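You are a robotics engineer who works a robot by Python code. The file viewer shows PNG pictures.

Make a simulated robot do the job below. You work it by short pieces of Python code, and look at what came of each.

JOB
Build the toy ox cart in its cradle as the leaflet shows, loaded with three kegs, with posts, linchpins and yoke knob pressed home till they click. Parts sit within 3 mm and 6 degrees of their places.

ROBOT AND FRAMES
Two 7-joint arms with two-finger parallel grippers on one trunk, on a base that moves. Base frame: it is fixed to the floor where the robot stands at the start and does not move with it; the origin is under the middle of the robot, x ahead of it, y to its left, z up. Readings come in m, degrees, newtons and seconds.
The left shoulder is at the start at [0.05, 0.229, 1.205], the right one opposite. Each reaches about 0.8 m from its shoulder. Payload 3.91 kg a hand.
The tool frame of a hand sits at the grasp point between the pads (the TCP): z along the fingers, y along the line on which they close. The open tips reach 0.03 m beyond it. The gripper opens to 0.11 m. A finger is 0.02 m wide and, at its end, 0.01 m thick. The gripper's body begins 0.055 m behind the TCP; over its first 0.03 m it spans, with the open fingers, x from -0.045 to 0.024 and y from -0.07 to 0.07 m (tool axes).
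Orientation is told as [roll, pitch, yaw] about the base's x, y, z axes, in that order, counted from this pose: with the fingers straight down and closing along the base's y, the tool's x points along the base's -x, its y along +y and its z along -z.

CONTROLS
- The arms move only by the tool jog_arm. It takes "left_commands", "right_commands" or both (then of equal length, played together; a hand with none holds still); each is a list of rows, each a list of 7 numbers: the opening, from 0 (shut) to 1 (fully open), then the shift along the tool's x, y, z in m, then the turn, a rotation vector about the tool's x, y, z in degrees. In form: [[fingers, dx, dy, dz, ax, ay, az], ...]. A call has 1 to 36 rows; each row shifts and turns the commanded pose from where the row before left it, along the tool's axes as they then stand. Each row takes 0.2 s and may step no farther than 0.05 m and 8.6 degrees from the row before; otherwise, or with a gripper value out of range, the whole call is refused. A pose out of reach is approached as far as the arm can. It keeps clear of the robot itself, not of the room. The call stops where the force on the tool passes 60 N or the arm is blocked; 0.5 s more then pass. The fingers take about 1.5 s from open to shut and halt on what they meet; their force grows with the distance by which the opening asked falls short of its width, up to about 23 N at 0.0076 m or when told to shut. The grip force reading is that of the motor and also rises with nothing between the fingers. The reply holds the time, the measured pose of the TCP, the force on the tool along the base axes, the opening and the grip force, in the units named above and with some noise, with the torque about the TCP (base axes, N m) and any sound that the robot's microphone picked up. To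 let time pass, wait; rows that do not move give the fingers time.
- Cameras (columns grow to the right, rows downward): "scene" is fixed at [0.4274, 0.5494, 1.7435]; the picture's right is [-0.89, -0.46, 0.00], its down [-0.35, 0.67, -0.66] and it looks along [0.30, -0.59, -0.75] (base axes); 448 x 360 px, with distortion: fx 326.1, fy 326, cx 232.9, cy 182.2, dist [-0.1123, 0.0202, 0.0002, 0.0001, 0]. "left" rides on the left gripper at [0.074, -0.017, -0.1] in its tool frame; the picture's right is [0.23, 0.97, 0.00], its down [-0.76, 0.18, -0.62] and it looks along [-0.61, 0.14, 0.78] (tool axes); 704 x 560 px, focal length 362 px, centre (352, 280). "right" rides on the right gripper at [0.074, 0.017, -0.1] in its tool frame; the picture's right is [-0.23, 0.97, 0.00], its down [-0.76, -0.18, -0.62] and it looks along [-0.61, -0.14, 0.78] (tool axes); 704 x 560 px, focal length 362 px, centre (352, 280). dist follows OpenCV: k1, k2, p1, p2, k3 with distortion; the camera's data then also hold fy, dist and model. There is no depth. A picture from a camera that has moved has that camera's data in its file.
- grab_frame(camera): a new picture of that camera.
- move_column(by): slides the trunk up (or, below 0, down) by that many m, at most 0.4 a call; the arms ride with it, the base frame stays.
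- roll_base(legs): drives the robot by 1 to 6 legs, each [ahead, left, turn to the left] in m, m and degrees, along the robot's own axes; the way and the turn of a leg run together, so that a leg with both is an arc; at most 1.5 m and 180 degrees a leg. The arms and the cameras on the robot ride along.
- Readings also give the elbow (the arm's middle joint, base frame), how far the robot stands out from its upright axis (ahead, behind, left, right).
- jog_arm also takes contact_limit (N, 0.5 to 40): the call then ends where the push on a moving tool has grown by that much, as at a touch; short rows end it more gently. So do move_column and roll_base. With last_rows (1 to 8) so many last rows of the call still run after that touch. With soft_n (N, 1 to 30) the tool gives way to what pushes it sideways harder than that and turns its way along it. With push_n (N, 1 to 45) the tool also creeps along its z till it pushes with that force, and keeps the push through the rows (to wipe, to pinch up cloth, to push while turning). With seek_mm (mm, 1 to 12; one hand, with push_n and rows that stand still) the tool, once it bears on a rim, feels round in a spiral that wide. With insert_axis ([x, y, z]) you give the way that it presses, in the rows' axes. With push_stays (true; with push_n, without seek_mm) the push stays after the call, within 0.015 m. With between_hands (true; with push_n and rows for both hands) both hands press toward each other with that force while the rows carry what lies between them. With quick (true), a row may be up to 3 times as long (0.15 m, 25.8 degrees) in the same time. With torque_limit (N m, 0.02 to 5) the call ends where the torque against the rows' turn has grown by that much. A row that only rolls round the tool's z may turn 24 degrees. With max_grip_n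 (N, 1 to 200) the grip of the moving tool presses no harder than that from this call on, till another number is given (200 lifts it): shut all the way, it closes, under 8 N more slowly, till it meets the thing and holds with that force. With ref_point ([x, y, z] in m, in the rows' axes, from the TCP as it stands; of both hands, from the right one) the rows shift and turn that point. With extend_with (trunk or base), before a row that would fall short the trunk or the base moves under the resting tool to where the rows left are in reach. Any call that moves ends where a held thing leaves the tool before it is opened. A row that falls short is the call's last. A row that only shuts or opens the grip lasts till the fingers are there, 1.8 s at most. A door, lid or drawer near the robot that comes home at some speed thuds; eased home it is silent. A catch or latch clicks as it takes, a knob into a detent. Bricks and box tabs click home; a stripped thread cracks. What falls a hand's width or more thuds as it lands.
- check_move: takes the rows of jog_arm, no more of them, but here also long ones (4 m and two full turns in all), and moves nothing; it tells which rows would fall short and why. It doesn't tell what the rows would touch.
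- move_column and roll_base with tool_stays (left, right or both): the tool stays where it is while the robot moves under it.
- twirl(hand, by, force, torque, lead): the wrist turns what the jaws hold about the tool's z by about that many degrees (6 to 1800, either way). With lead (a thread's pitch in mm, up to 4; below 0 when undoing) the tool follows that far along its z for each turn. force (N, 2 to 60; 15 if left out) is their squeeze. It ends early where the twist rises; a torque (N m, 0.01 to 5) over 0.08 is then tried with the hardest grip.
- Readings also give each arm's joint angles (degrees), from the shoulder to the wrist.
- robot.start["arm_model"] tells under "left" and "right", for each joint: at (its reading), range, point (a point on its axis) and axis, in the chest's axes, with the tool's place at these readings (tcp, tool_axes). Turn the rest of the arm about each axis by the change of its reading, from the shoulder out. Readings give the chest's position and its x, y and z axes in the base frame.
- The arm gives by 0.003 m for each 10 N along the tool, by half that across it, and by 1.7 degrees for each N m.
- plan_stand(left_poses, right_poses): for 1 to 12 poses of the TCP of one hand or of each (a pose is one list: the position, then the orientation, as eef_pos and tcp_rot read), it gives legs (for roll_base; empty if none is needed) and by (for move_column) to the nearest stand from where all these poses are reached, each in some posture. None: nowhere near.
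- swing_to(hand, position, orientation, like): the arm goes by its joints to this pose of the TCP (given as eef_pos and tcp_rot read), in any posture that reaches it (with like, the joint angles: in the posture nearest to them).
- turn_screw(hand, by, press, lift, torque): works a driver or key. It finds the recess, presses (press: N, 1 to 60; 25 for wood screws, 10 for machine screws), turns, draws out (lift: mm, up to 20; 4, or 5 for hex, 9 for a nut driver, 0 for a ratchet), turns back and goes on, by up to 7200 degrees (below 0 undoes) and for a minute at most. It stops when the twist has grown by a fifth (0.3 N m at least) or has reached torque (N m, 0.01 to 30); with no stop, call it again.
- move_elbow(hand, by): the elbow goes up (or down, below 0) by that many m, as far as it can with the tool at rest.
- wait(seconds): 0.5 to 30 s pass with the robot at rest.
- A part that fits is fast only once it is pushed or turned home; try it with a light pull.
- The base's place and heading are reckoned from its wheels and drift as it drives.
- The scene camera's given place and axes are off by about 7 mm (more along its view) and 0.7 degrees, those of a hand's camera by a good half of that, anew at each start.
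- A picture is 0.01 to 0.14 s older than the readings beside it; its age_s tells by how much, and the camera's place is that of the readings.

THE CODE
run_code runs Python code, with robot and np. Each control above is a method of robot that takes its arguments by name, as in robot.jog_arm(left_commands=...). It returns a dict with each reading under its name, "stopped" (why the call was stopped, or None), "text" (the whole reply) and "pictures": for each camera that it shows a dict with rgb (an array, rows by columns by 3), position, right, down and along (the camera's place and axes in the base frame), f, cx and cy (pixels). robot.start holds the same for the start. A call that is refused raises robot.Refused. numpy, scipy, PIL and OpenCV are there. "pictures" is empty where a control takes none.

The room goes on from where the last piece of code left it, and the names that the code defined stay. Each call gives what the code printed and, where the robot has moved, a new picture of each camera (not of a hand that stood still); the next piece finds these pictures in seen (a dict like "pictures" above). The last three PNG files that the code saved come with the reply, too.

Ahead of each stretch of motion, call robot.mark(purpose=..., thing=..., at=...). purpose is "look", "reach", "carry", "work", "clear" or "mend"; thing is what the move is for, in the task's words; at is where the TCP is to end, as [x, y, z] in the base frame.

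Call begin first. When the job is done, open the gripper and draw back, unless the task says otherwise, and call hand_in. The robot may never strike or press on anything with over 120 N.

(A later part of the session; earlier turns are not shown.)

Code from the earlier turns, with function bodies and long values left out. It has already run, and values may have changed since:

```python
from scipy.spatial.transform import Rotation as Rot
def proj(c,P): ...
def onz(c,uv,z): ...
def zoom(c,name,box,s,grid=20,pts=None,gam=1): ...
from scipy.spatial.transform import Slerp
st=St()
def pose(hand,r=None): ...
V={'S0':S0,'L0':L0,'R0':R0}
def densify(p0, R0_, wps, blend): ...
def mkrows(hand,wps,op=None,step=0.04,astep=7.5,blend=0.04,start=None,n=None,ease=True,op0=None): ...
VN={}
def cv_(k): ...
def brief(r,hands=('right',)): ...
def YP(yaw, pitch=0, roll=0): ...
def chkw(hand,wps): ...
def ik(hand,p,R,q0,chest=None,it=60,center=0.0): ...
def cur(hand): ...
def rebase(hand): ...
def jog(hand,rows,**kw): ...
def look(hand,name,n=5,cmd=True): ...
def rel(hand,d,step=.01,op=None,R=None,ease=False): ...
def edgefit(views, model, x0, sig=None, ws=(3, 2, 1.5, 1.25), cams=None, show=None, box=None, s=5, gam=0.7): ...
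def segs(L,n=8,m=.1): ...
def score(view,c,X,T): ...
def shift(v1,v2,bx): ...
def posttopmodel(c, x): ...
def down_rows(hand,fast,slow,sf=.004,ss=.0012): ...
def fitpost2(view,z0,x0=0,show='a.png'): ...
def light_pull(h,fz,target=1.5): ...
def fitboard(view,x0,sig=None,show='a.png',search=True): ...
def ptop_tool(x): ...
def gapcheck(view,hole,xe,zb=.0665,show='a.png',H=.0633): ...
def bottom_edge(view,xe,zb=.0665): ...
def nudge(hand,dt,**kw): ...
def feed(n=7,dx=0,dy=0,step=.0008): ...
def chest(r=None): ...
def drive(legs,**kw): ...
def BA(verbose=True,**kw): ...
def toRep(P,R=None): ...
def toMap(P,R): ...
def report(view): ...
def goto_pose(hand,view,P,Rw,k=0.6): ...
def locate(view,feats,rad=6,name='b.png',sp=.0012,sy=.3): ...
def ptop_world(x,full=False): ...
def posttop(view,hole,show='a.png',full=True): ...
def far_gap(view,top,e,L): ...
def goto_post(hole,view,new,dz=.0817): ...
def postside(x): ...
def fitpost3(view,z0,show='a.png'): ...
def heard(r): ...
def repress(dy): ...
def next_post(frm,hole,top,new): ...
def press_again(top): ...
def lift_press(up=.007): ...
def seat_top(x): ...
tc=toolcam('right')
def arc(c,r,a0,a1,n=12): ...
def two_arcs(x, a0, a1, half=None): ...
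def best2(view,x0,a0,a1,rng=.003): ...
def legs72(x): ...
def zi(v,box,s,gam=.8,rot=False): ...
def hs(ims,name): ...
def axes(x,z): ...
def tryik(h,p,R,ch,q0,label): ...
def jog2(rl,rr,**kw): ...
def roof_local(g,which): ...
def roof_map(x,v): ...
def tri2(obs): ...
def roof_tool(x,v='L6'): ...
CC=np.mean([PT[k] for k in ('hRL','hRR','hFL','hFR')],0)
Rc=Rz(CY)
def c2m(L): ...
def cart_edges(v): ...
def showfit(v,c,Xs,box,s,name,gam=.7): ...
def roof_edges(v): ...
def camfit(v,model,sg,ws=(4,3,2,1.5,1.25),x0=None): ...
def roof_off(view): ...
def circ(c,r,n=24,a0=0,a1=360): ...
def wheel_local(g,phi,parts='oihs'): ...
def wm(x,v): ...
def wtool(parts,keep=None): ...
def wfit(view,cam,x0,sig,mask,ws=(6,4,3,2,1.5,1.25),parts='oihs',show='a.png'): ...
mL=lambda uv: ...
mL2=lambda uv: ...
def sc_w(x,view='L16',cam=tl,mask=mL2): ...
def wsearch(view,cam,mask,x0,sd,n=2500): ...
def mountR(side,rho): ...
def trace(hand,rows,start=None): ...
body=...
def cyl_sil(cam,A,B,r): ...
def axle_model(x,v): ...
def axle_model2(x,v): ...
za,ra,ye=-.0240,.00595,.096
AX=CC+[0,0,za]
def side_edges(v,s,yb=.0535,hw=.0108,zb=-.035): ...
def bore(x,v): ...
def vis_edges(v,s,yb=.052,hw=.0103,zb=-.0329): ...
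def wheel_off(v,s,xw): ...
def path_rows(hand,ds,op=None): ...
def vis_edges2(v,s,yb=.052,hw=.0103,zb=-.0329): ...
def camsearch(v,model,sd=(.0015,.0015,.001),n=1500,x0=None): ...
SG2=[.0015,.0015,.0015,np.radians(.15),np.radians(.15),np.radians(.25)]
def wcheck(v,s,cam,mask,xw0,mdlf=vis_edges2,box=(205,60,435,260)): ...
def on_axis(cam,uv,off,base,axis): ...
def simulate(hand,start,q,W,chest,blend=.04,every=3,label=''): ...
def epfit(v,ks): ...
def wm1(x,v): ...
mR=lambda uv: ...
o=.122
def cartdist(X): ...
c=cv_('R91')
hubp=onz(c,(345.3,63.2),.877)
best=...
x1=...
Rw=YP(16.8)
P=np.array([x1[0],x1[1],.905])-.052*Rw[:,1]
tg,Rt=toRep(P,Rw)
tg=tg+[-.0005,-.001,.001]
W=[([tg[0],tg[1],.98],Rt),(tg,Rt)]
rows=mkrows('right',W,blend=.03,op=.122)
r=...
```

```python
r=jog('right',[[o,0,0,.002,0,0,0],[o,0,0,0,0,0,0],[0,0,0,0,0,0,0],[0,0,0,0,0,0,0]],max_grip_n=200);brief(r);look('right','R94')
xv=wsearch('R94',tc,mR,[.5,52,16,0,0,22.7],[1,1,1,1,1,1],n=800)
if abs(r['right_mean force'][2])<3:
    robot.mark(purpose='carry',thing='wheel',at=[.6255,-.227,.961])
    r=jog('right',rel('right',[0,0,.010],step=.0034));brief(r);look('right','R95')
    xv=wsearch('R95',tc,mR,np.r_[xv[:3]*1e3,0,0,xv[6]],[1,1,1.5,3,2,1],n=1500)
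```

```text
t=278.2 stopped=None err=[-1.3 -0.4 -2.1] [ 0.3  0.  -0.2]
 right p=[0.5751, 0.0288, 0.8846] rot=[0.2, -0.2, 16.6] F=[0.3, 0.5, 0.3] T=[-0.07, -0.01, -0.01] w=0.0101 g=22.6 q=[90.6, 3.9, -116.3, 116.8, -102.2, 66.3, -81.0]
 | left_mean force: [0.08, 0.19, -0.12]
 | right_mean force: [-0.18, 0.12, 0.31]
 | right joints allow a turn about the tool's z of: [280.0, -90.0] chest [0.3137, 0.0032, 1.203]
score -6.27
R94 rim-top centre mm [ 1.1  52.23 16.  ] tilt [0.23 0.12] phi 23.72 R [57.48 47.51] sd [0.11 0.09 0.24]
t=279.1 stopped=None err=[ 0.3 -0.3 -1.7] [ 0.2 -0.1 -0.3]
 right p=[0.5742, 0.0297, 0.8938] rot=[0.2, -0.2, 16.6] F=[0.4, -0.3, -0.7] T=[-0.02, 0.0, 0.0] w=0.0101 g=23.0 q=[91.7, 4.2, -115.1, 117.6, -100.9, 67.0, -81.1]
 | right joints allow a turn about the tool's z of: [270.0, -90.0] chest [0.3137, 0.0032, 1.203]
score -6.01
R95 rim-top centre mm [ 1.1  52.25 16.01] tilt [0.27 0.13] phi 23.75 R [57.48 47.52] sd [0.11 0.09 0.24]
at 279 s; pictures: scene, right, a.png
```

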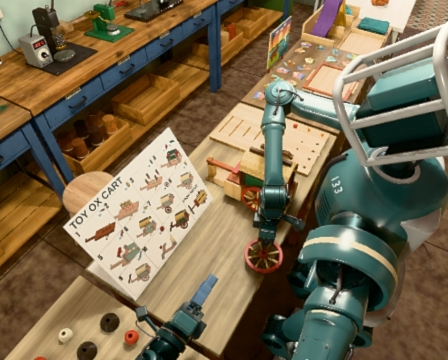

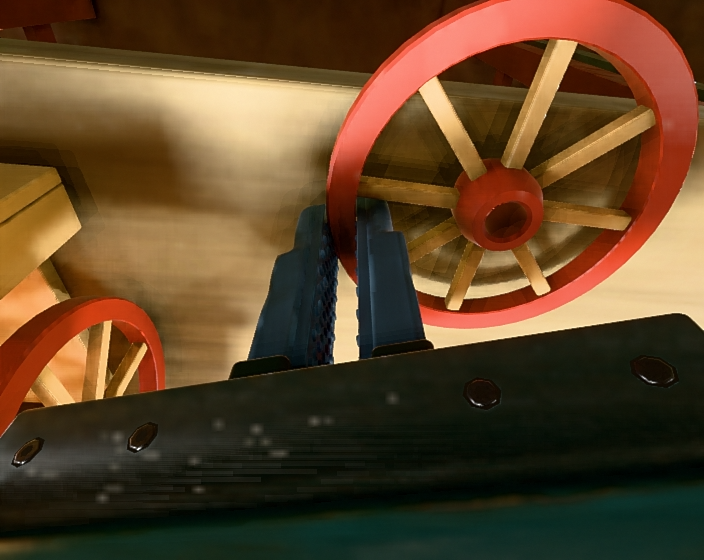

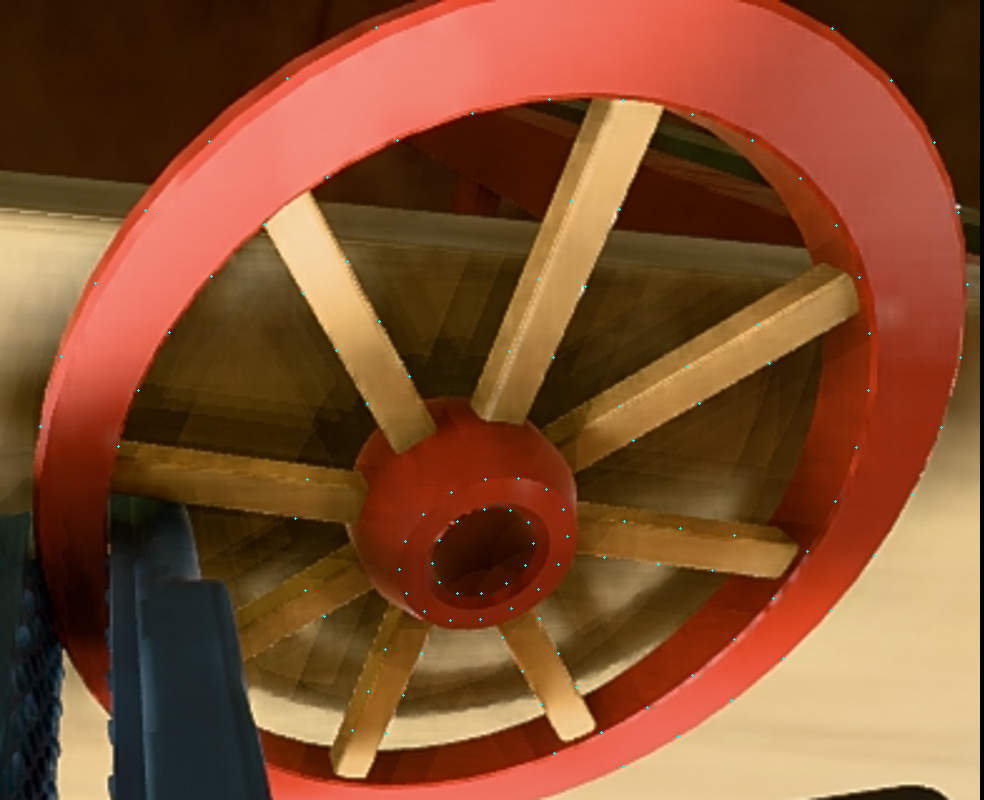

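```python
RmR=mountR(-1,45-xv[6]);hubR=np.array([xv[0],xv[1],xv[2]+.018])
P=AX+Rc@[0,-(.096+.009),.001]-RmR@hubR;tg,Rt=toRep(P,RmR);print(tg)
def ramp_rows(hand,W,vmax,acc,astep=7.,blend=.04,start=None,op=None):
    p0,R0_=start if start is not None else cur(hand);u,X,Q=densify(p0,R0_,W,blend)
    ds=np.linalg.norm(np.diff(X,axis=0),axis=1)/vmax;da=np.degrees((Rot.from_matrix(Q[:-1]).inv()*Rot.from_matrix(Q[1:])).magnitude())/astep
    s_=np.r_[0,np.cumsum(np.maximum(np.maximum(ds,da),1e-9))];T=s_[-1]
    for N in range(1,200):
        w=np.minimum(1,np.minimum(np.arange(1,N+1),np.arange(N,0,-1))*acc)
        if w.sum()>=T: break
    uu=np.interp(np.cumsum(w)/w.sum()*T,s_,u);sl=Slerp(u,Rot.from_matrix(Q));rows=[];p=np.array(p0,float);R=R0_
    for ui in uu:
        ui=min(ui,u[-1]);pn=np.array([np.interp(ui,u,X[:,j]) for j in range(3)]);Rn=sl(ui).as_matrix();o_=st.open[hand] if op is None else (op(ui) if callable(op) else op)
        rows.append([float(o_)]+list(map(float,R.T@(pn-p)))+list(map(float,np.degrees(Rot.from_matrix(R.T@Rn).as_rotvec()))));p,R=pn,Rn
    return rows
p,R=cur('right');W1=[([.615,.075,1.03],YP(0,0,0)),([.63,.06,1.195],Rt)];chkw('right',W1)
rows=ramp_rows('right',W1,.022,.3,blend=.05);print(len(rows))
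rim=np.vstack([circ([xv[0],xv[1],z],.0575,36)[0] for z in (.016,.026)])
wristpts=np.vstack([circ([0,0,z],.055,12)[0] for z in (-.1,-.15,-.2,-.25)])
q=np.array(st.last['right_joint angles'])
for p_,R_ in trace('right',rows)[::2]+trace('right',rows)[-1:]:
    Xw=rim@R_.T+p_;B=np.vstack([body,wristpts])@R_.T+p_;q,e,pts=ik('right',p_,R_,q);print(p_.round(3),'wheel zmin %.3f xmin %.3f ymax %.3f cart %.3f | body cart %.3f'%(Xw[:,2].min(),Xw[:,0].min(),Xw[:,1].max(),cartdist(Xw),cartdist(B)),q.round(0),'%.3f'%e,pts[3].round(2))
s1=trace('right',rows)[-1];W2=[([tg[0],-.30,1.195],Rt),(tg+[0,-.02,.05],Rt),(tg,Rt)];rows2=ramp_rows('right',W2,.03,.3,blend=[.06,.03],start=s1);print(len(rows2))
for p_,R_ in trace('right',rows2,s1)[::2]+trace('right',rows2,s1)[-1:]:
    Xw=rim@R_.T+p_;B=np.vstack([body,wristpts])@R_.T+p_;q,e,pts=ik('right',p_,R_,q);print(p_.round(3),'wheel zmin %.3f cart %.3f | body cart %.3f'%(Xw[:,2].min(),cartdist(Xw),cartdist(B)),q.round(0),'%.3f'%e,pts[3].round(2))
```

```text
[ 0.626  -0.2764  0.9617]
every row is in reach
32
[0.577 0.032 0.902] wheel zmin 0.876 xmin 0.504 ymax 0.139 cart 0.087 | body cart 0.026 [  92.    4. -114.  117.  -99.   68.  -82.] 0.000 [ 0.67 -0.23  1.21]
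[0.586 0.042 0.932] wheel zmin 0.906 xmin 0.516 ymax 0.150 cart 0.096 | body cart 0.036 [  95.    4. -110.  116.  -94.   70.  -80.] 0.000 [ 0.67 -0.23  1.22]
[0.598 0.055 0.971] wheel zmin 0.945 xmin 0.532 ymax 0.164 cart 0.107 | body cart 0.070 [  99.    3. -105.  113.  -88.   74.  -79.] 0.000 [ 0.67 -0.22  1.24]
[0.609 0.067 1.011] wheel zmin 0.983 xmin 0.549 ymax 0.177 cart 0.122 | body cart 0.083 [101.   4. -99. 109. -80.  77. -77.] 0.000 [ 0.67 -0.23  1.26]
[0.614 0.071 1.038] wheel zmin 1.002 xmin 0.561 ymax 0.181 cart 0.133 | body cart 0.081 [100.   6. -95. 104. -70.  79. -74.] 0.000 [ 0.67 -0.24  1.26]
[0.617 0.072 1.057] wheel zmin 1.013 xmin 0.572 ymax 0.181 cart 0.139 | body cart 0.077 [ 98.   9. -93. 101. -63.  79. -70.] 0.000 [ 0.67 -0.25  1.25]
[0.619 0.071 1.073] wheel zmin 1.020 xmin 0.582 ymax 0.178 cart 0.142 | body cart 0.074 [ 96.  12. -90.  99. -56.  78. -65.] 0.000 [ 0.67 -0.27  1.23]
[0.62  0.07  1.087] wheel zmin 1.025 xmin 0.590 ymax 0.173 cart 0.144 | body cart 0.074 [ 93.  16. -89.  99. -50.  75. -59.] 0.000 [ 0.67 -0.29  1.22]
[0.621 0.069 1.101] wheel zmin 1.031 xmin 0.598 ymax 0.166 cart 0.146 | body cart 0.078 [ 91.  20. -87. 100. -44.  72. -53.] 0.000 [ 0.66 -0.31  1.21]
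[0.623 0.067 1.114] wheel zmin 1.037 xmin 0.602 ymax 0.158 cart 0.147 | body cart 0.086 [ 88.  24. -86. 102. -39.  66. -47.] 0.000 [ 0.66 -0.33  1.2 ]
[0.624 0.066 1.128] wheel zmin 1.044 xmin 0.604 ymax 0.147 cart 0.147 | body cart 0.080 [ 86.  28. -84. 105. -35.  59. -40.] 0.000 [ 0.65 -0.35  1.18]
[0.625 0.065 1.142] wheel zmin 1.051 xmin 0.604 ymax 0.136 cart 0.149 | body cart 0.070 [ 84.  32. -84. 110. -31.  50. -33.] 0.000 [ 0.63 -0.38  1.18]
[0.626 0.064 1.155] wheel zmin 1.060 xmin 0.602 ymax 0.123 cart 0.152 | body cart 0.065 [ 82.  37. -83. 115. -28.  39. -26.] 0.000 [ 0.62 -0.39  1.17]
[0.628 0.062 1.169] wheel zmin 1.069 xmin 0.599 ymax 0.109 cart 0.157 | body cart 0.064 [ 82.  40. -84. 121. -26.  27. -18.] 0.000 [ 0.61 -0.41  1.17]
[0.629 0.061 1.183] wheel zmin 1.079 xmin 0.596 ymax 0.096 cart 0.162 | body cart 0.067 [ 84.  43. -86. 128. -23.  13. -10.] 0.000 [ 0.6  -0.42  1.18]
[0.63  0.06  1.193] wheel zmin 1.088 xmin 0.594 ymax 0.086 cart 0.166 | body cart 0.073 [ 87.  45. -89. 132. -21.   2.  -4.] 0.000 [ 0.6  -0.43  1.19]
[0.63  0.06  1.195] wheel zmin 1.089 xmin 0.593 ymax 0.087 cart 0.166 | body cart 0.074 [ 88.  45. -90. 133. -20.  -0.  -3.] 0.000 [ 0.6  -0.43  1.2 ]
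22
[0.63  0.051 1.195] wheel zmin 1.089 cart 0.157 | body cart 0.072 [ 88.  47. -89. 134. -20.   1.  -3.] 0.000 [ 0.59 -0.44  1.19]
[0.629 0.007 1.195] wheel zmin 1.089 cart 0.114 | body cart 0.048 [ 83.  57. -84. 136. -20.   9.  -4.] 0.000 [ 0.55 -0.47  1.18]
[ 0.629 -0.051  1.195] wheel zmin 1.089 cart 0.058 | body cart 0.047 [ 74.  69. -74. 137. -15.  22.  -9.] 0.000 [ 0.49 -0.51  1.17]
[ 0.628 -0.11   1.195] wheel zmin 1.089 cart 0.023 | body cart 0.047 [ 65.  81. -66. 135.  -7.  35. -17.] 0.000 [ 0.43 -0.53  1.18]
[ 0.627 -0.168  1.195] wheel zmin 1.089 cart 0.023 | body cart 0.057 [ 61.  91. -63. 131.   1.  48. -24.] 0.000 [ 0.38 -0.54  1.2 ]
[ 0.627 -0.227  1.195] wheel zmin 1.089 cart 0.025 | body cart 0.103 [ 60.  98. -64. 124.   4.  61. -27.] 0.000 [ 0.35 -0.54  1.22]
[ 0.626 -0.282  1.182] wheel zmin 1.076 cart 0.067 | body cart 0.151 [ 58. 101. -67. 116.   5.  73. -31.] 0.000 [ 0.33 -0.53  1.23]
[ 0.626 -0.299  1.128] wheel zmin 1.022 cart 0.082 | body cart 0.164 [ 55. 100. -74. 112.   3.  76. -41.] 0.000 [ 0.34 -0.53  1.23]
[ 0.626 -0.298  1.07 ] wheel zmin 0.964 cart 0.058 | body cart 0.139 [ 51.  95. -79. 108.   2.  75. -50.] 0.000 [ 0.36 -0.54  1.21]
[ 0.626 -0.294  1.011] wheel zmin 0.906 cart 0.032 | body cart 0.118 [ 47.  89. -84. 103.   1.  75. -58.] 0.000 [ 0.38 -0.54  1.19]
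[ 0.626 -0.28   0.97 ] wheel zmin 0.864 cart 0.045 | body cart 0.102 [ 45.  84. -87. 100.   1.  73. -63.] 0.000 [ 0.4  -0.53  1.17]
[ 0.626 -0.276  0.962] wheel zmin 0.856 cart 0.050 | body cart 0.099 [ 44.  83. -87.  99.   1.  73. -64.] 0.000 [ 0.41 -0.53  1.16]
at 279 s; pictures: scene
```

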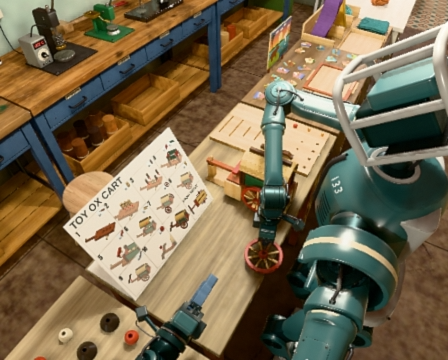

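```python
R_a=YP(0,0,0);Rmid=Slerp([0,1],Rot.from_matrix([R_a,Rt]))(.66).as_matrix()
W1=[([.615,.075,1.02],R_a),([.63,.05,1.195],Rmid)];rows=ramp_rows('right',W1,.022,.3,blend=.05);print(len(rows))
s1=trace('right',rows)[-1];Rm2=Slerp([0,1],Rot.from_matrix([R_a,Rt]))(.85).as_matrix()
W2=[([tg[0],-.30,1.195],Rm2),(tg+[0,-.02,.05],Rt),(tg,Rt)];rows2=ramp_rows('right',W2,.03,.3,blend=[.06,.03],start=s1);print(len(rows2))
q=np.array(st.last['right_joint angles']);m1=m2=1;j6=99
for p_,R_ in trace('right',rows+rows2):
    q,e,pts=ik('right',p_,R_,q);m1=min(m1,cartdist(rim@R_.T+p_));m2=min(m2,cartdist(np.vstack([body,wristpts])@R_.T+p_));j6=min(j6,q[5])
print(m1,m2,j6,q.round(0),robot.check_move(right_commands=rows)['text'])
r=jog('right',rows);brief(r);print(heard(r));look('right','R96')
xv2=wfit('R96',tc,xv,[.003,.003,.003,.1,.1,1,3,.0001,.0001],mR,ws=(2,1.5,1.25),show='a.png')
```

```text
24
22
0.031249187469351583 0.02637993410199386 55.57581096118207 [  56.   83. -100.   99.    3.   73.  -66.] every row is in reach
t=284.4 stopped=None err=[-1.2 -0.7 -3.5] [ 0.3  0.  -0.2]
 right p=[0.6307, 0.0484, 1.1923] rot=[-58.5, 52.4, -120.6] F=[0.2, -0.7, -0.3] T=[-0.03, 0.02, 0.01] w=0.0092 g=22.7 q=[89.7, 34.4, -81.1, 108.6, -27.1, 55.1, -31.9]
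 | right joints allow a turn about the tool's z of: [260.0, -170.0] chest [0.3121, 0.0044, 1.2067]

R96 rim-top centre mm [ 1.23 52.2  15.51] tilt [2.04 1.42] phi 23.39 R [57.5  47.49] sd [0.12 0.13 0.26]
at 284 s; pictures: scene, right, a.png
```

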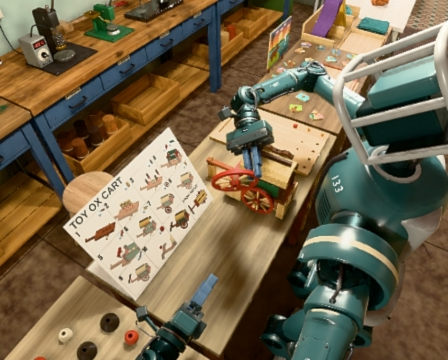

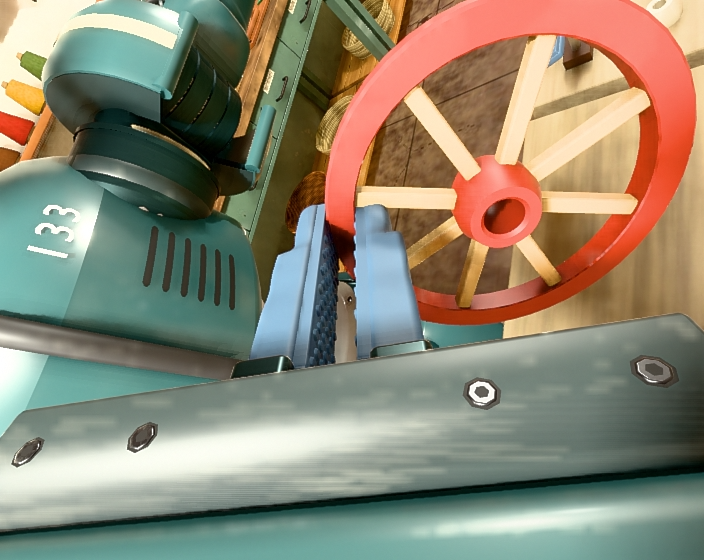

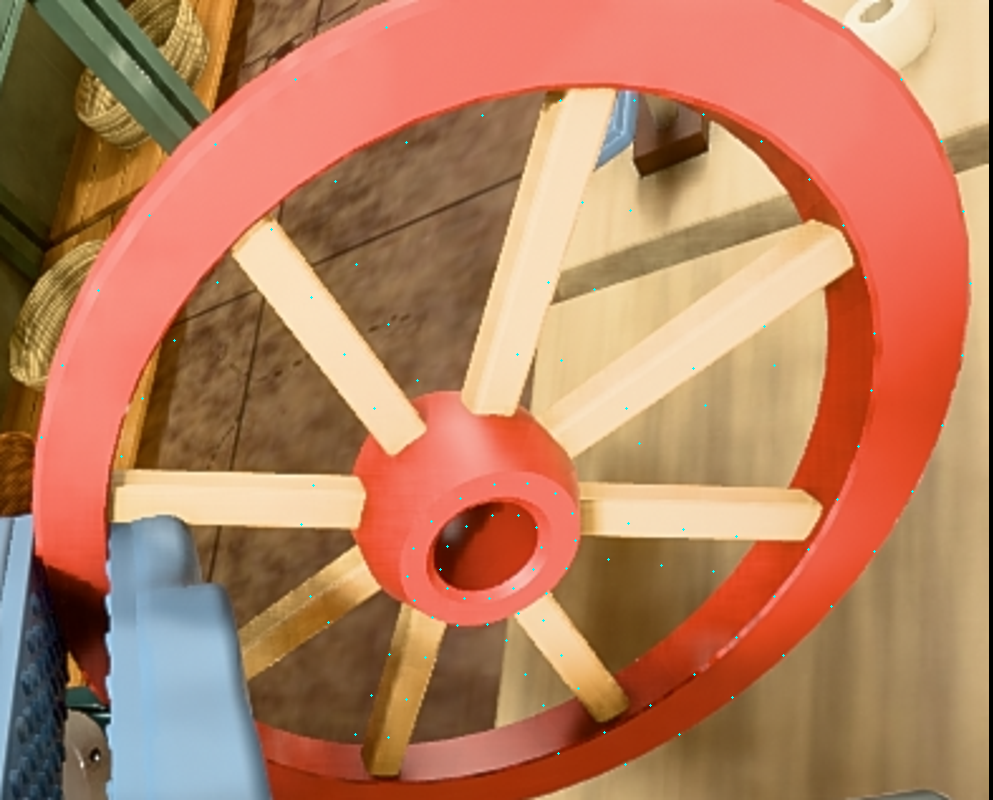

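```python
xv2=wsearch('R96',tc,mR,[2,52,16,0,0,15],[2,1,2,3,3,6],n=6000);zoom(V['R96'],'b.png',(260,150,480,380),4,20)
```

```text
score -6.07
R96 rim-top centre mm [ 2.04 52.1  17.09] tilt [0.23 0.08] phi 29.87 R [57.45 47.54] sd [0.12 0.08 0.23]
at 284 s; pictures: a.png, b.png
```

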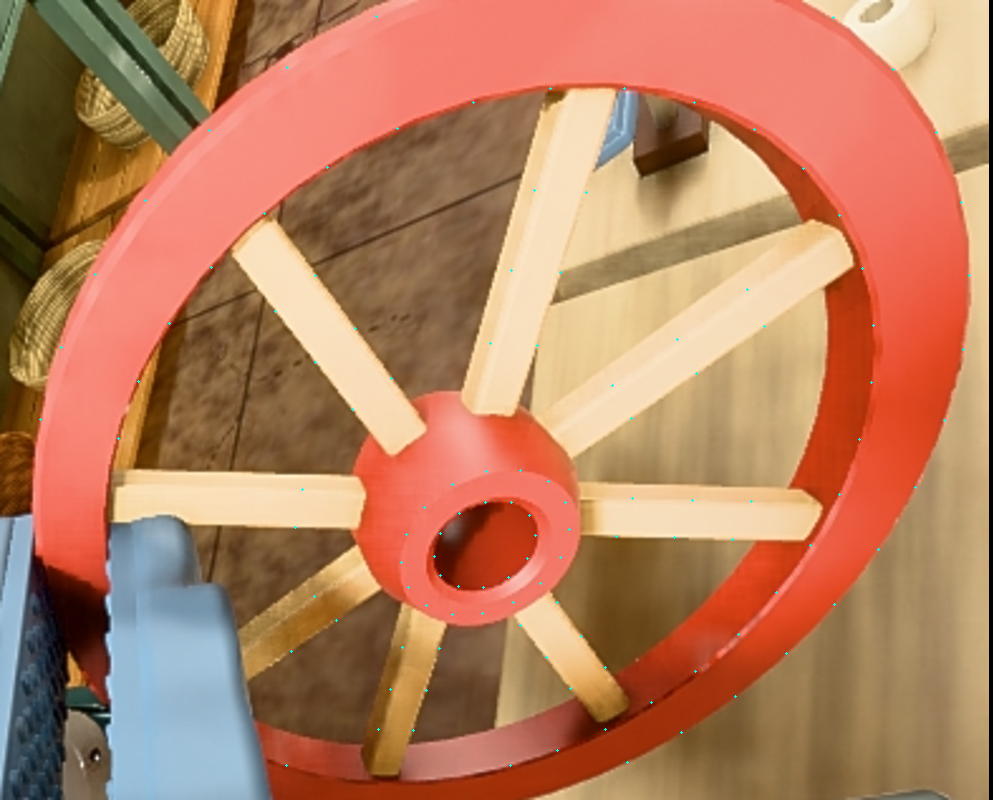

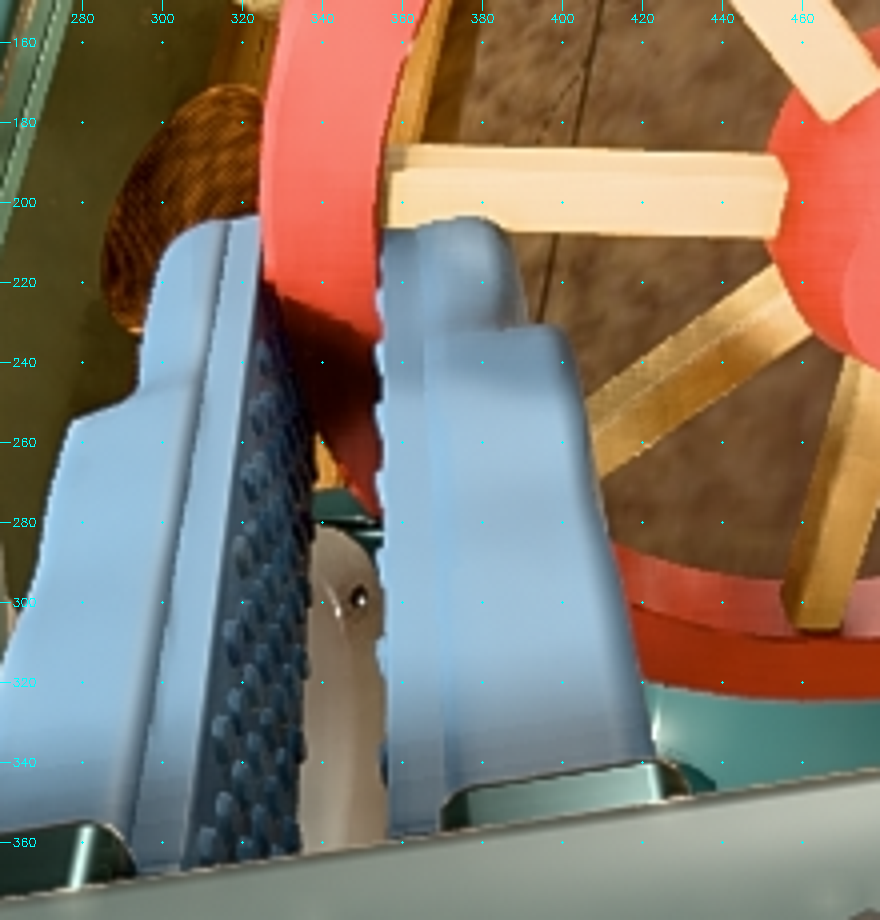

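```python
RmR=mountR(-1,45-xv2[6]);hubR=np.array([xv2[0],xv2[1],xv2[2]+.018])
P=AX+Rc@[0,-(.096+.010),.002]-RmR@hubR;tg,Rt=toRep(P,RmR);tg=tg+[0,0,.001];print(tg)
p,R=cur('right');Rm2=Slerp([0,1],Rot.from_matrix([R,Rt]))(.6).as_matrix()
W2=[([tg[0],-.305,1.195],Rm2),(tg+[0,-.02,.05],Rt),(tg,Rt)];rows2=ramp_rows('right',W2,.03,.3,blend=[.06,.03]);print(len(rows2))
q=np.array(st.last['right_joint angles']);m1=m2=1;j6=99
for p_,R_ in trace('right',rows2):
    q,e,pts=ik('right',p_,R_,q);m1=min(m1,cartdist(rim@R_.T+p_));m2=min(m2,cartdist(np.vstack([body,wristpts])@R_.T+p_));j6=min(j6,q[5])
print(m1,m2,j6,q.round(0),robot.check_move(right_commands=rows2)['text']);assert min(m1,m2)>.015
r=jog('right',rows2);brief(r);print(heard(r));look('right','R97')
xv3=wsearch('R97',tc,mR,np.r_[xv2[:3]*1e3,0,0,xv2[6]],[1,.5,1.5,2,2,2],n=1500)
showfit('R97',cv_('R97'),[(side_edges('R97',-1,.052,.0103,-.0329)[0],(0,255,255))],(270,0,570,280),3.6,'b.png',gam=.8)
```

```text
[ 0.6303 -0.2786  0.9652]
22
0.029196962769181836 0.058503532616238314 55.90507168626322 [  56.   82. -100.   98.    3.   73.  -59.] every row is in reach
t=289.2 stopped=None err=[-1.6 -1.1 -4.7] [-0.   0.1 -0.2]
 right p=[0.6284, -0.2792, 0.9607] rot=[-90.0, 15.2, 178.2] F=[-0.2, 0.3, -0.9] T=[-0.01, -0.01, 0.02] w=0.0093 g=23.5 q=[55.4, 82.6, -99.5, 97.9, 2.7, 73.3, -59.9]
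 | right joints allow a turn about the tool's z of: [230.0, -110.0] chest [0.3127, 0.0035, 1.2035]

score -5.25
R97 rim-top centre mm [ 1.93 52.12 17.16] tilt [0.08 0.3 ] phi 29.88 R [57.48 47.51] sd [0.11 0.09 0.23]
at 289 s; pictures: scene, right, a.png, b.png
```

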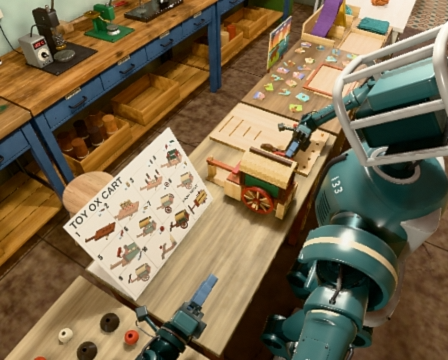

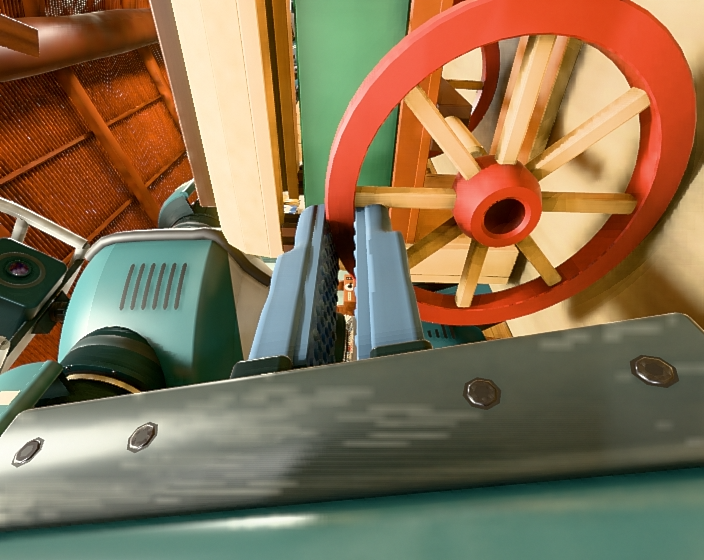

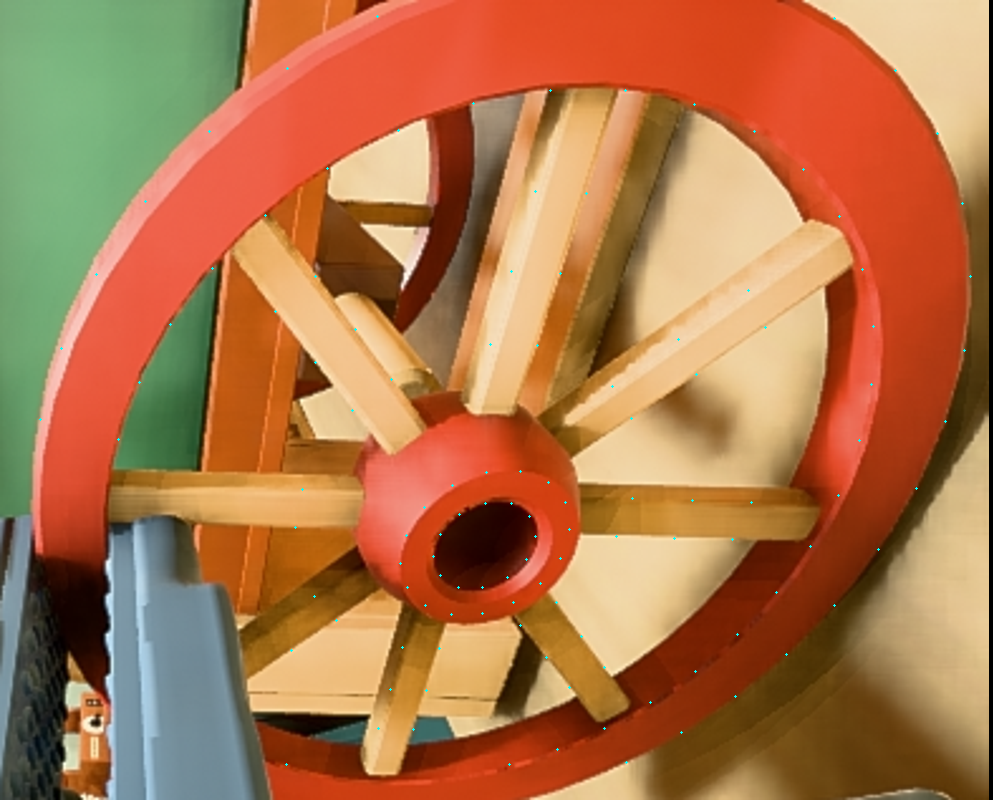

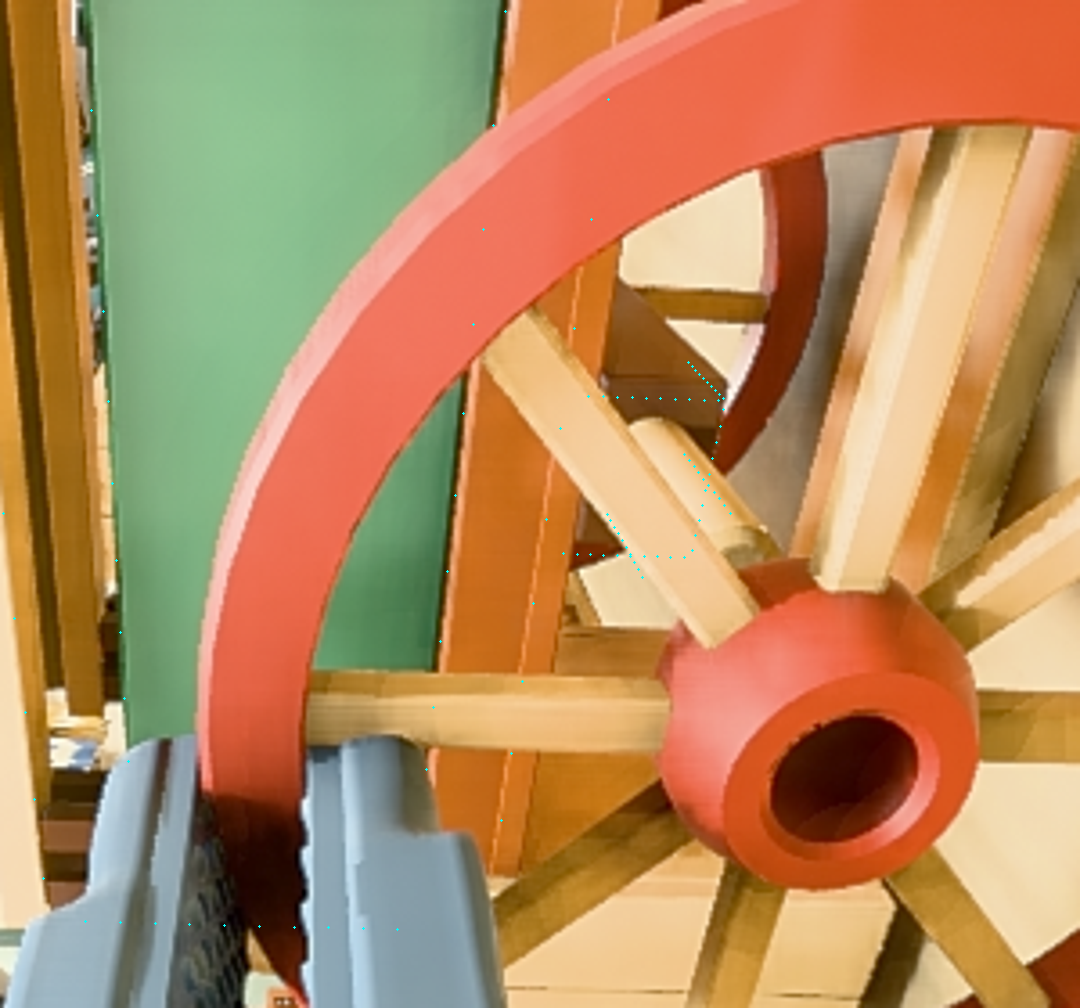

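```python
a_=rebase('right');b_=pose('right');st.cmd['right']=((a_[0]+b_[0])/2,st.cmd['right'][1]);look('right','R97',cmd=False)
def vis_edgesR(v,s=-1,yb=.052,hw=.0103,zb=-.0329):
    cam=cv_(v);m=lambda q:np.array(q,float)@Rc.T+CC
    L=cyl_sil(cam,m([0,s*.056,za]),m([0,s*.075,za]),ra);L=[min(L,key=lambda l:l[0][2])]*2
    L+=c2m([[[hw,s*yb,zb],[hw,s*yb,-.016]],[[-hw,s*yb,-.018],[-hw,s*yb,-.013]],[[hw,s*yb,zb],[hw*.2,s*yb,zb]],[[hw,s*yb,zb],[hw,s*.02,zb]],
            [[.045,s*.043,0],[.056,s*.043,0]],[[-.02,s*.043,0],[.008,s*.043,0]],[[-.04,s*.042,.049],[.055,s*.042,.049]],[[-.07,s*.051,.0633],[.045,s*.051,.0633]],[[-.0588,s*.05,.053],[-.0588,s*.05,.061]]])
    return segs(L,8,.08)
VN.pop('R97',None);mdl=vis_edgesR('R97');x=camsearch('R97',mdl,sd=(.002,.002,.001),n=3000);camfit('R97',mdl,SG2,ws=(1.5,1.25),x0=x);d,a=wheel_off('R97',-1,xv3)
showfit('R97',cv_('R97'),[(mdl[0],(0,255,255))],(265,0,535,260),4,'a.png',gam=.8)
```

```text
score -8.28 [-2.4   0.78 -0.2 ]
R97 true(map) [ 0.6252 -0.2805  0.9607] [-89.95  15.15 178.15] | cam [ 2.3 -1.  -0.2] [ 0.05  0.08 -0.  ] | read [ 2.  -0.5 -0. ] [ 0.05 -0.05 -0.02]
hub inner face, cart frame from axle axis mm [  -3.84 -106.28   -1.45] axis [0.0075 1.     0.0019]
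at 289 s; pictures: a.png
```

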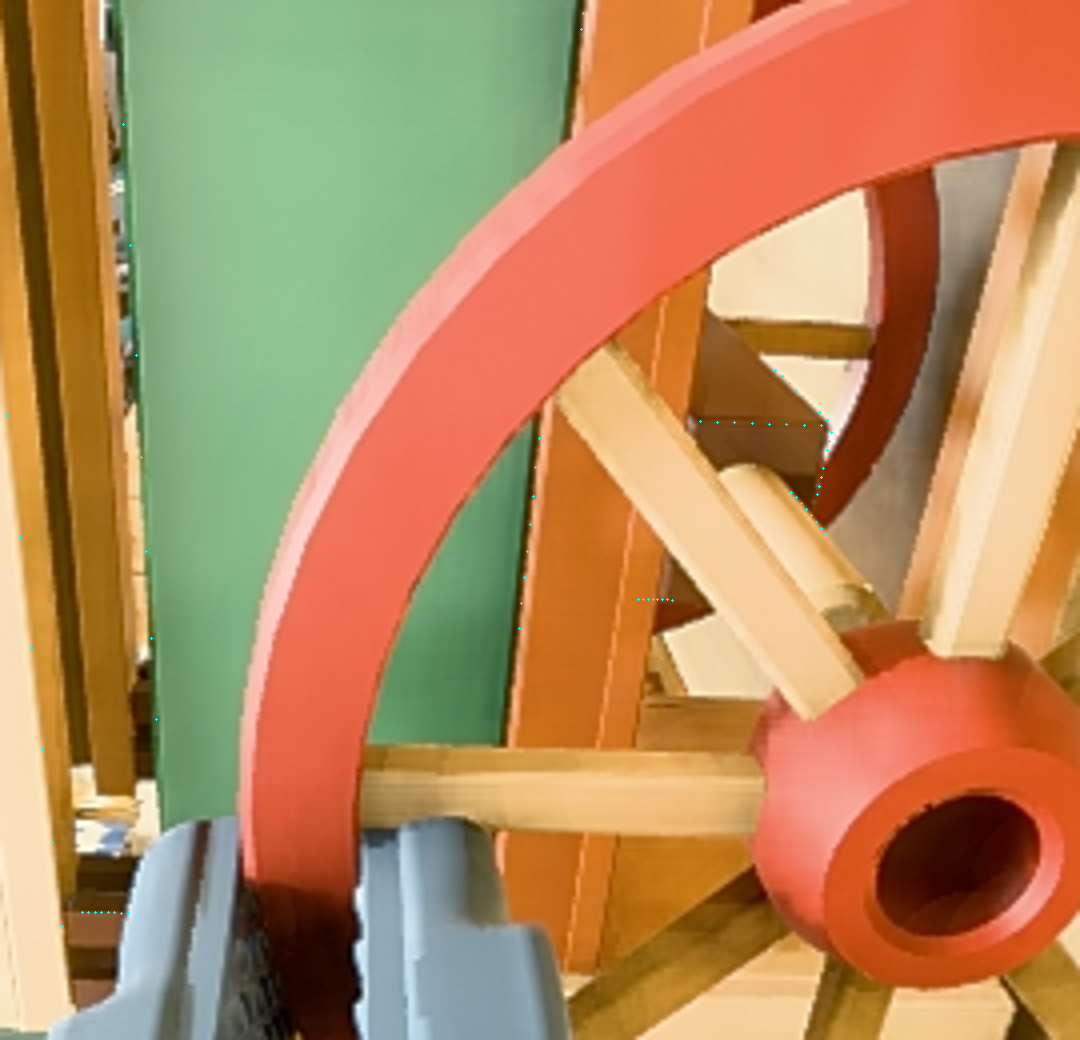

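```python
r=jog('right',rel('right',Rc@[.0040,.006,.0018],step=.003)+[[0,0,0,0,0,0,0]]);brief(r);look('right','R98',cmd=False)
def vis_edgesR2(v,s=-1,yb=.052,hw=.0103,zb=-.0329):
    cam=cv_(v);m=lambda q:np.array(q,float)@Rc.T+CC
    L=cyl_sil(cam,m([0,s*.056,za]),m([0,s*.072,za]),ra);L=[min(L,key=lambda l:l[0][2])]
    L+=c2m([[[hw,s*yb,zb],[hw,s*yb,-.02]],[[-hw,s*yb,-.024],[-hw,s*yb,-.016]],[[hw,s*yb,zb],[hw*.3,s*yb,zb]],[[hw,s*yb,zb],[hw,s*.02,zb]],
            [[.045,s*.043,0],[.056,s*.043,0]],[[-.015,s*.043,0],[.008,s*.043,0]],[[-.04,s*.042,.049],[.055,s*.042,.049]],[[-.07,s*.051,.0633],[.045,s*.051,.0633]],[[-.0588,s*.05,.053],[-.0588,s*.05,.061]]])
    return segs(L,8,.08)
xv3,d=wcheck('R98',-1,tc,mR,xv3,vis_edgesR2,(265,0,535,260))
```

```text
t=290.0 stopped=None err=[ 0.3 -0.9  1.4] [ 0.1 -0.1 -0. ]
 right p=[0.6338, -0.2733, 0.9652] rot=[-90.0, 15.2, 178.2] F=[0.4, -0.7, -0.5] T=[-0.01, 0.05, -0.03] w=0.0093 g=23.1 q=[55.7, 82.1, -99.0, 98.5, 2.7, 72.3, -59.1]
 | right joints allow a turn about the tool's z of: [230.0, -110.0] chest [0.3127, 0.0035, 1.2035]
R98 rim-top centre mm [ 1.97 52.1  17.1 ] tilt [0.12 0.26] phi 29.81 R [57.47 47.52] sd [0.11 0.08 0.23]
score -7.96 [-3.45  1.49 -1.11]
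R98 true(map) [ 0.6293 -0.2745  0.9636] [-90.01  15.2  178.26] | cam [ 2.6 -1.7  0.2] [ 0.08  0.08 -0.16] | read [ 3.4 -0.6  1.6] [-0.01  0.   -0.15]
hub inner face, cart frame from axle axis mm [   0.06 -100.13    1.5 ] axis [0.0045 1.     0.0034]
at 290 s; pictures: scene, right, a.png
```

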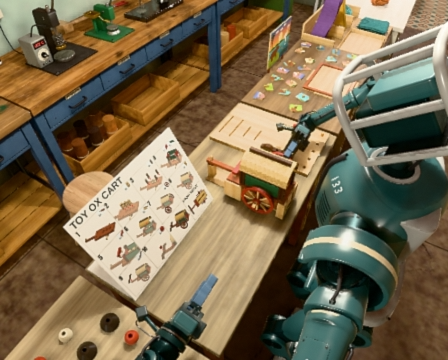

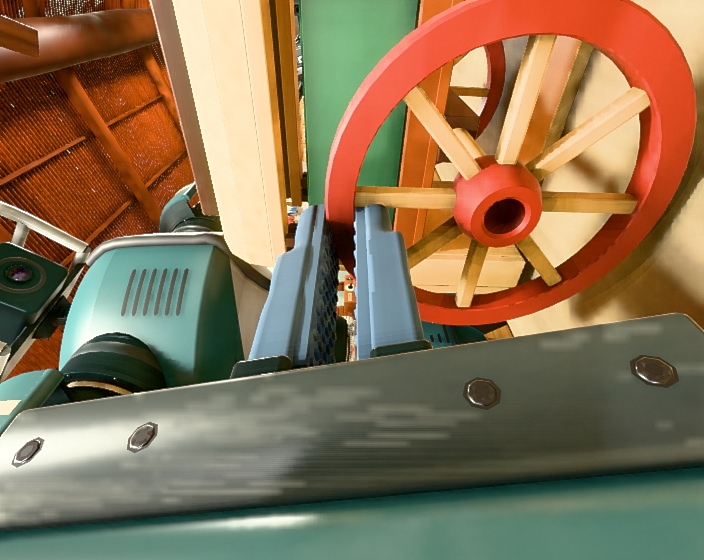

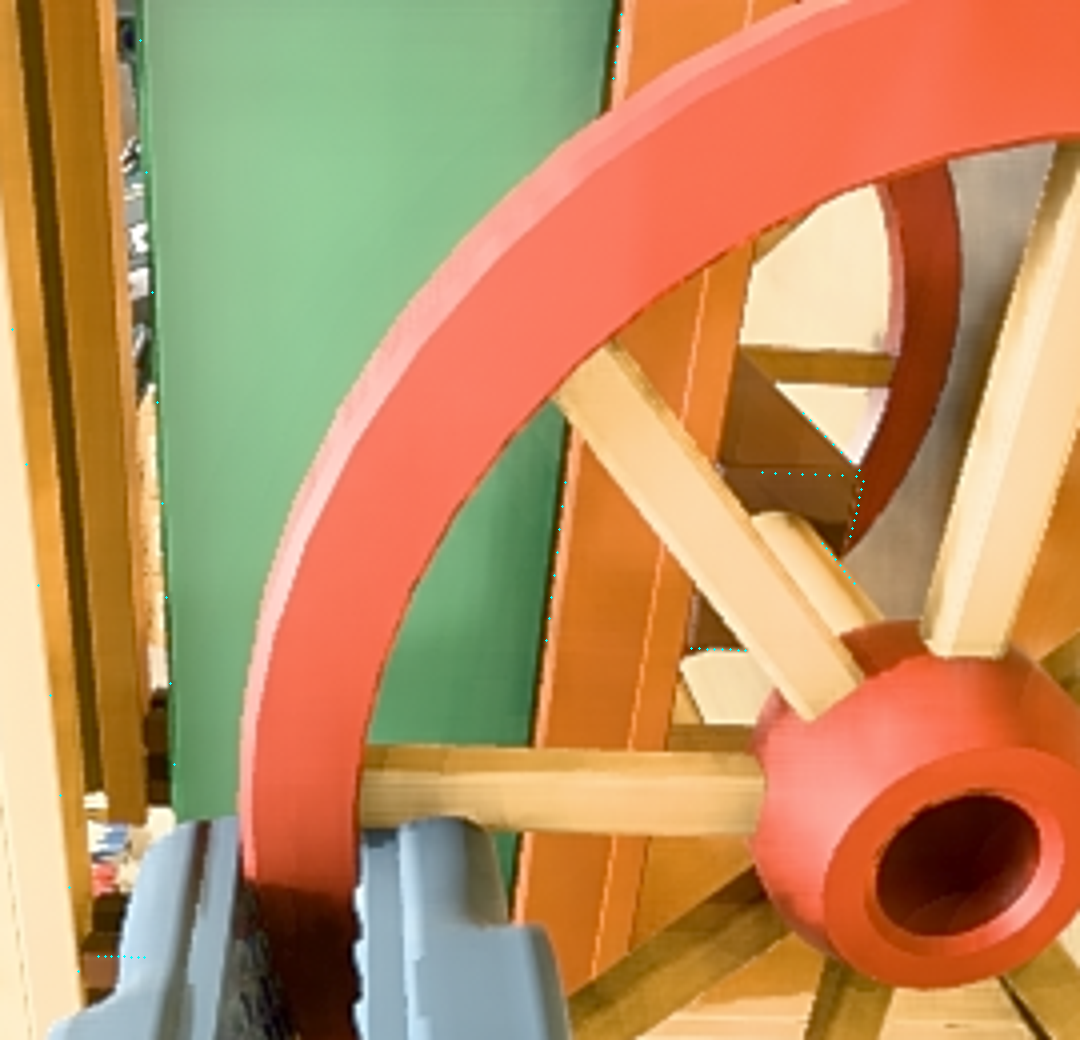

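```python
r=jog('right',rel('right',Rc@[0,.002,-.0011],step=.003)+[[0,0,0,0,0,0,0]]);brief(r);look('right','R99',cmd=False)
xv3,d=wcheck('R99',-1,tc,mR,xv3,vis_edgesR2,(265,0,535,260))
```

```text
t=290.6 stopped=None err=[ 1.1 -0.3  0.3] [ 0.1 -0.1 -0.1]
 right p=[0.6342, -0.2726, 0.962] rot=[-90.0, 15.2, 178.2] F=[-0.9, 0.4, -0.5] T=[0.0, 0.02, 0.02] w=0.0093 g=22.6 q=[55.6, 81.8, -99.0, 98.4, 2.8, 72.0, -59.3]
 | right joints allow a turn about the tool's z of: [230.0, -110.0] chest [0.3128, 0.0035, 1.2035]
R99 rim-top centre mm [ 1.98 52.09 17.09] tilt [0.11 0.26] phi 29.86 R [57.46 47.51] sd [0.11 0.09 0.23]
score -8.02 [-3.19  1.84  0.5 ]
R99 true(map) [ 0.6301 -0.2725  0.9624] [-90.04  15.19 178.21] | cam [ 2.7 -1.2 -0.8] [ 0.02  0.06 -0.2 ] | read [ 3.  -1.9 -0.4] [-0.04 -0.   -0.11]
hub inner face, cart frame from axle axis mm [  0.8  -98.07   0.34] axis [0.0052 1.     0.0038]
at 291 s; pictures: scene, a.png
```

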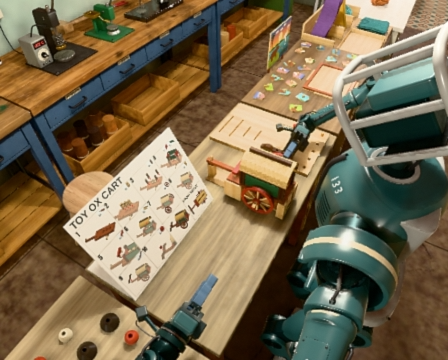

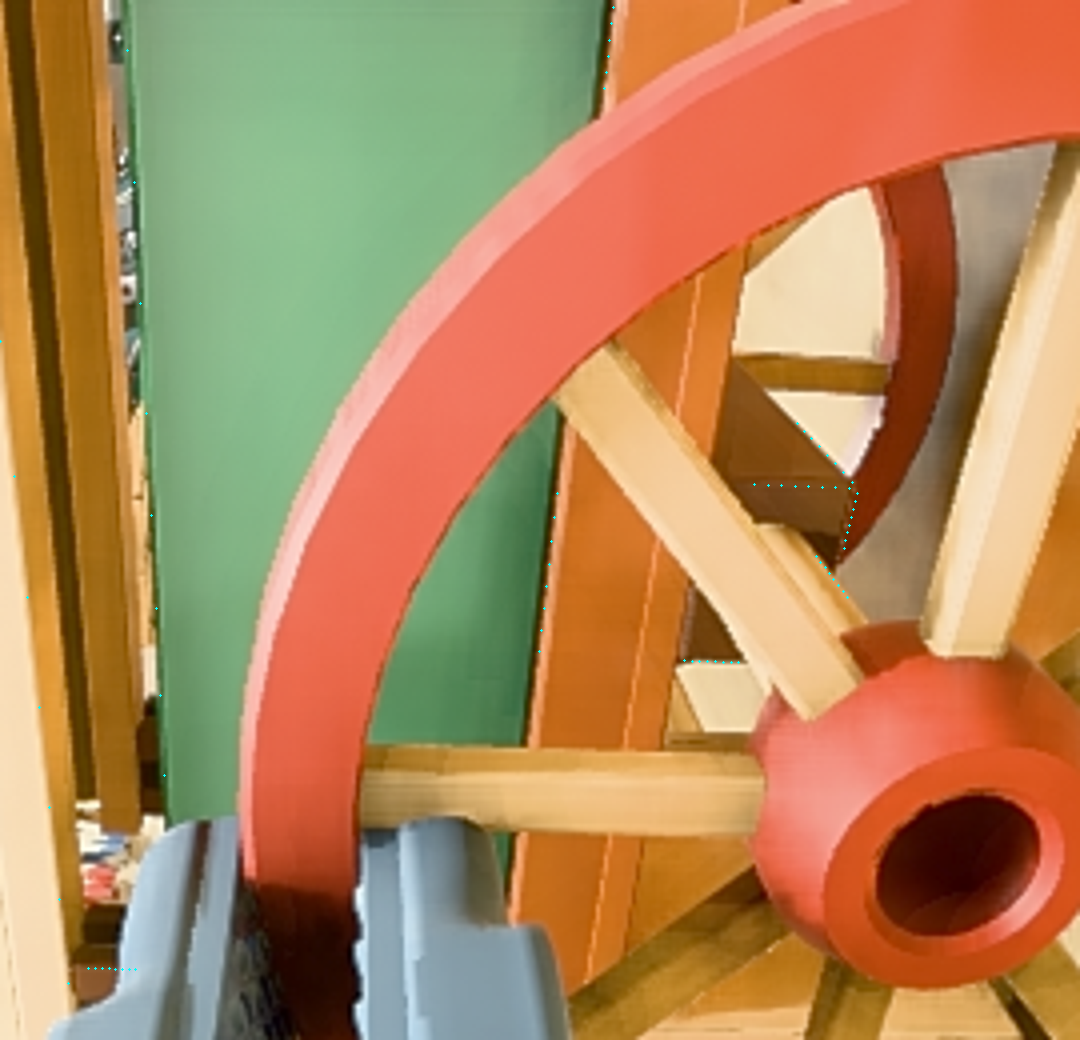

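```python
ds=[Rc@[-.0006,.0008,0]]+[Rc@[0,.0012,0]]*6+[Rc@[0,.003,0]]*11+[Rc@[0,.0015,0]]*2+[[0,0,0]]*2
r=jog('right',path_rows('right',ds),contact_limit=2.5);brief(r);look('right','R100',cmd=False);zoom(V['R100'],'b.png',(400,110,620,290),5,20,gam=.8);report('R100')
```

```text
t=295.1 stopped=None err=[ 0.4 -0.9 -0.5] [-0.  -0.1 -0. ]
 right p=[0.6331, -0.2288, 0.9604] rot=[-90.0, 15.3, 178.2] F=[0.5, 0.0, 0.7] T=[-0.05, -0.06, 0.0] w=0.0092 g=22.9 q=[54.6, 79.4, -98.1, 104.1, 3.2, 63.9, -59.8]
 | left_mean force: [-0.42, -0.07, 0.33]
 | right_mean force: [0.1, 0.12, 0.03]
 | right joints allow a turn about the tool's z of: [240.0, -110.0] chest [0.3127, 0.0035, 1.2035]
R100 true(map) [ 0.6324 -0.2304  0.9606] [-90.    15.23 178.1 ] | cam [0.4 0.2 0.2] [-0.    0.07 -0.02] | read [-0.4 -0.2 -0.2] [ 0.   -0.07  0.02]
at 295 s; pictures: scene, right, b.png
```

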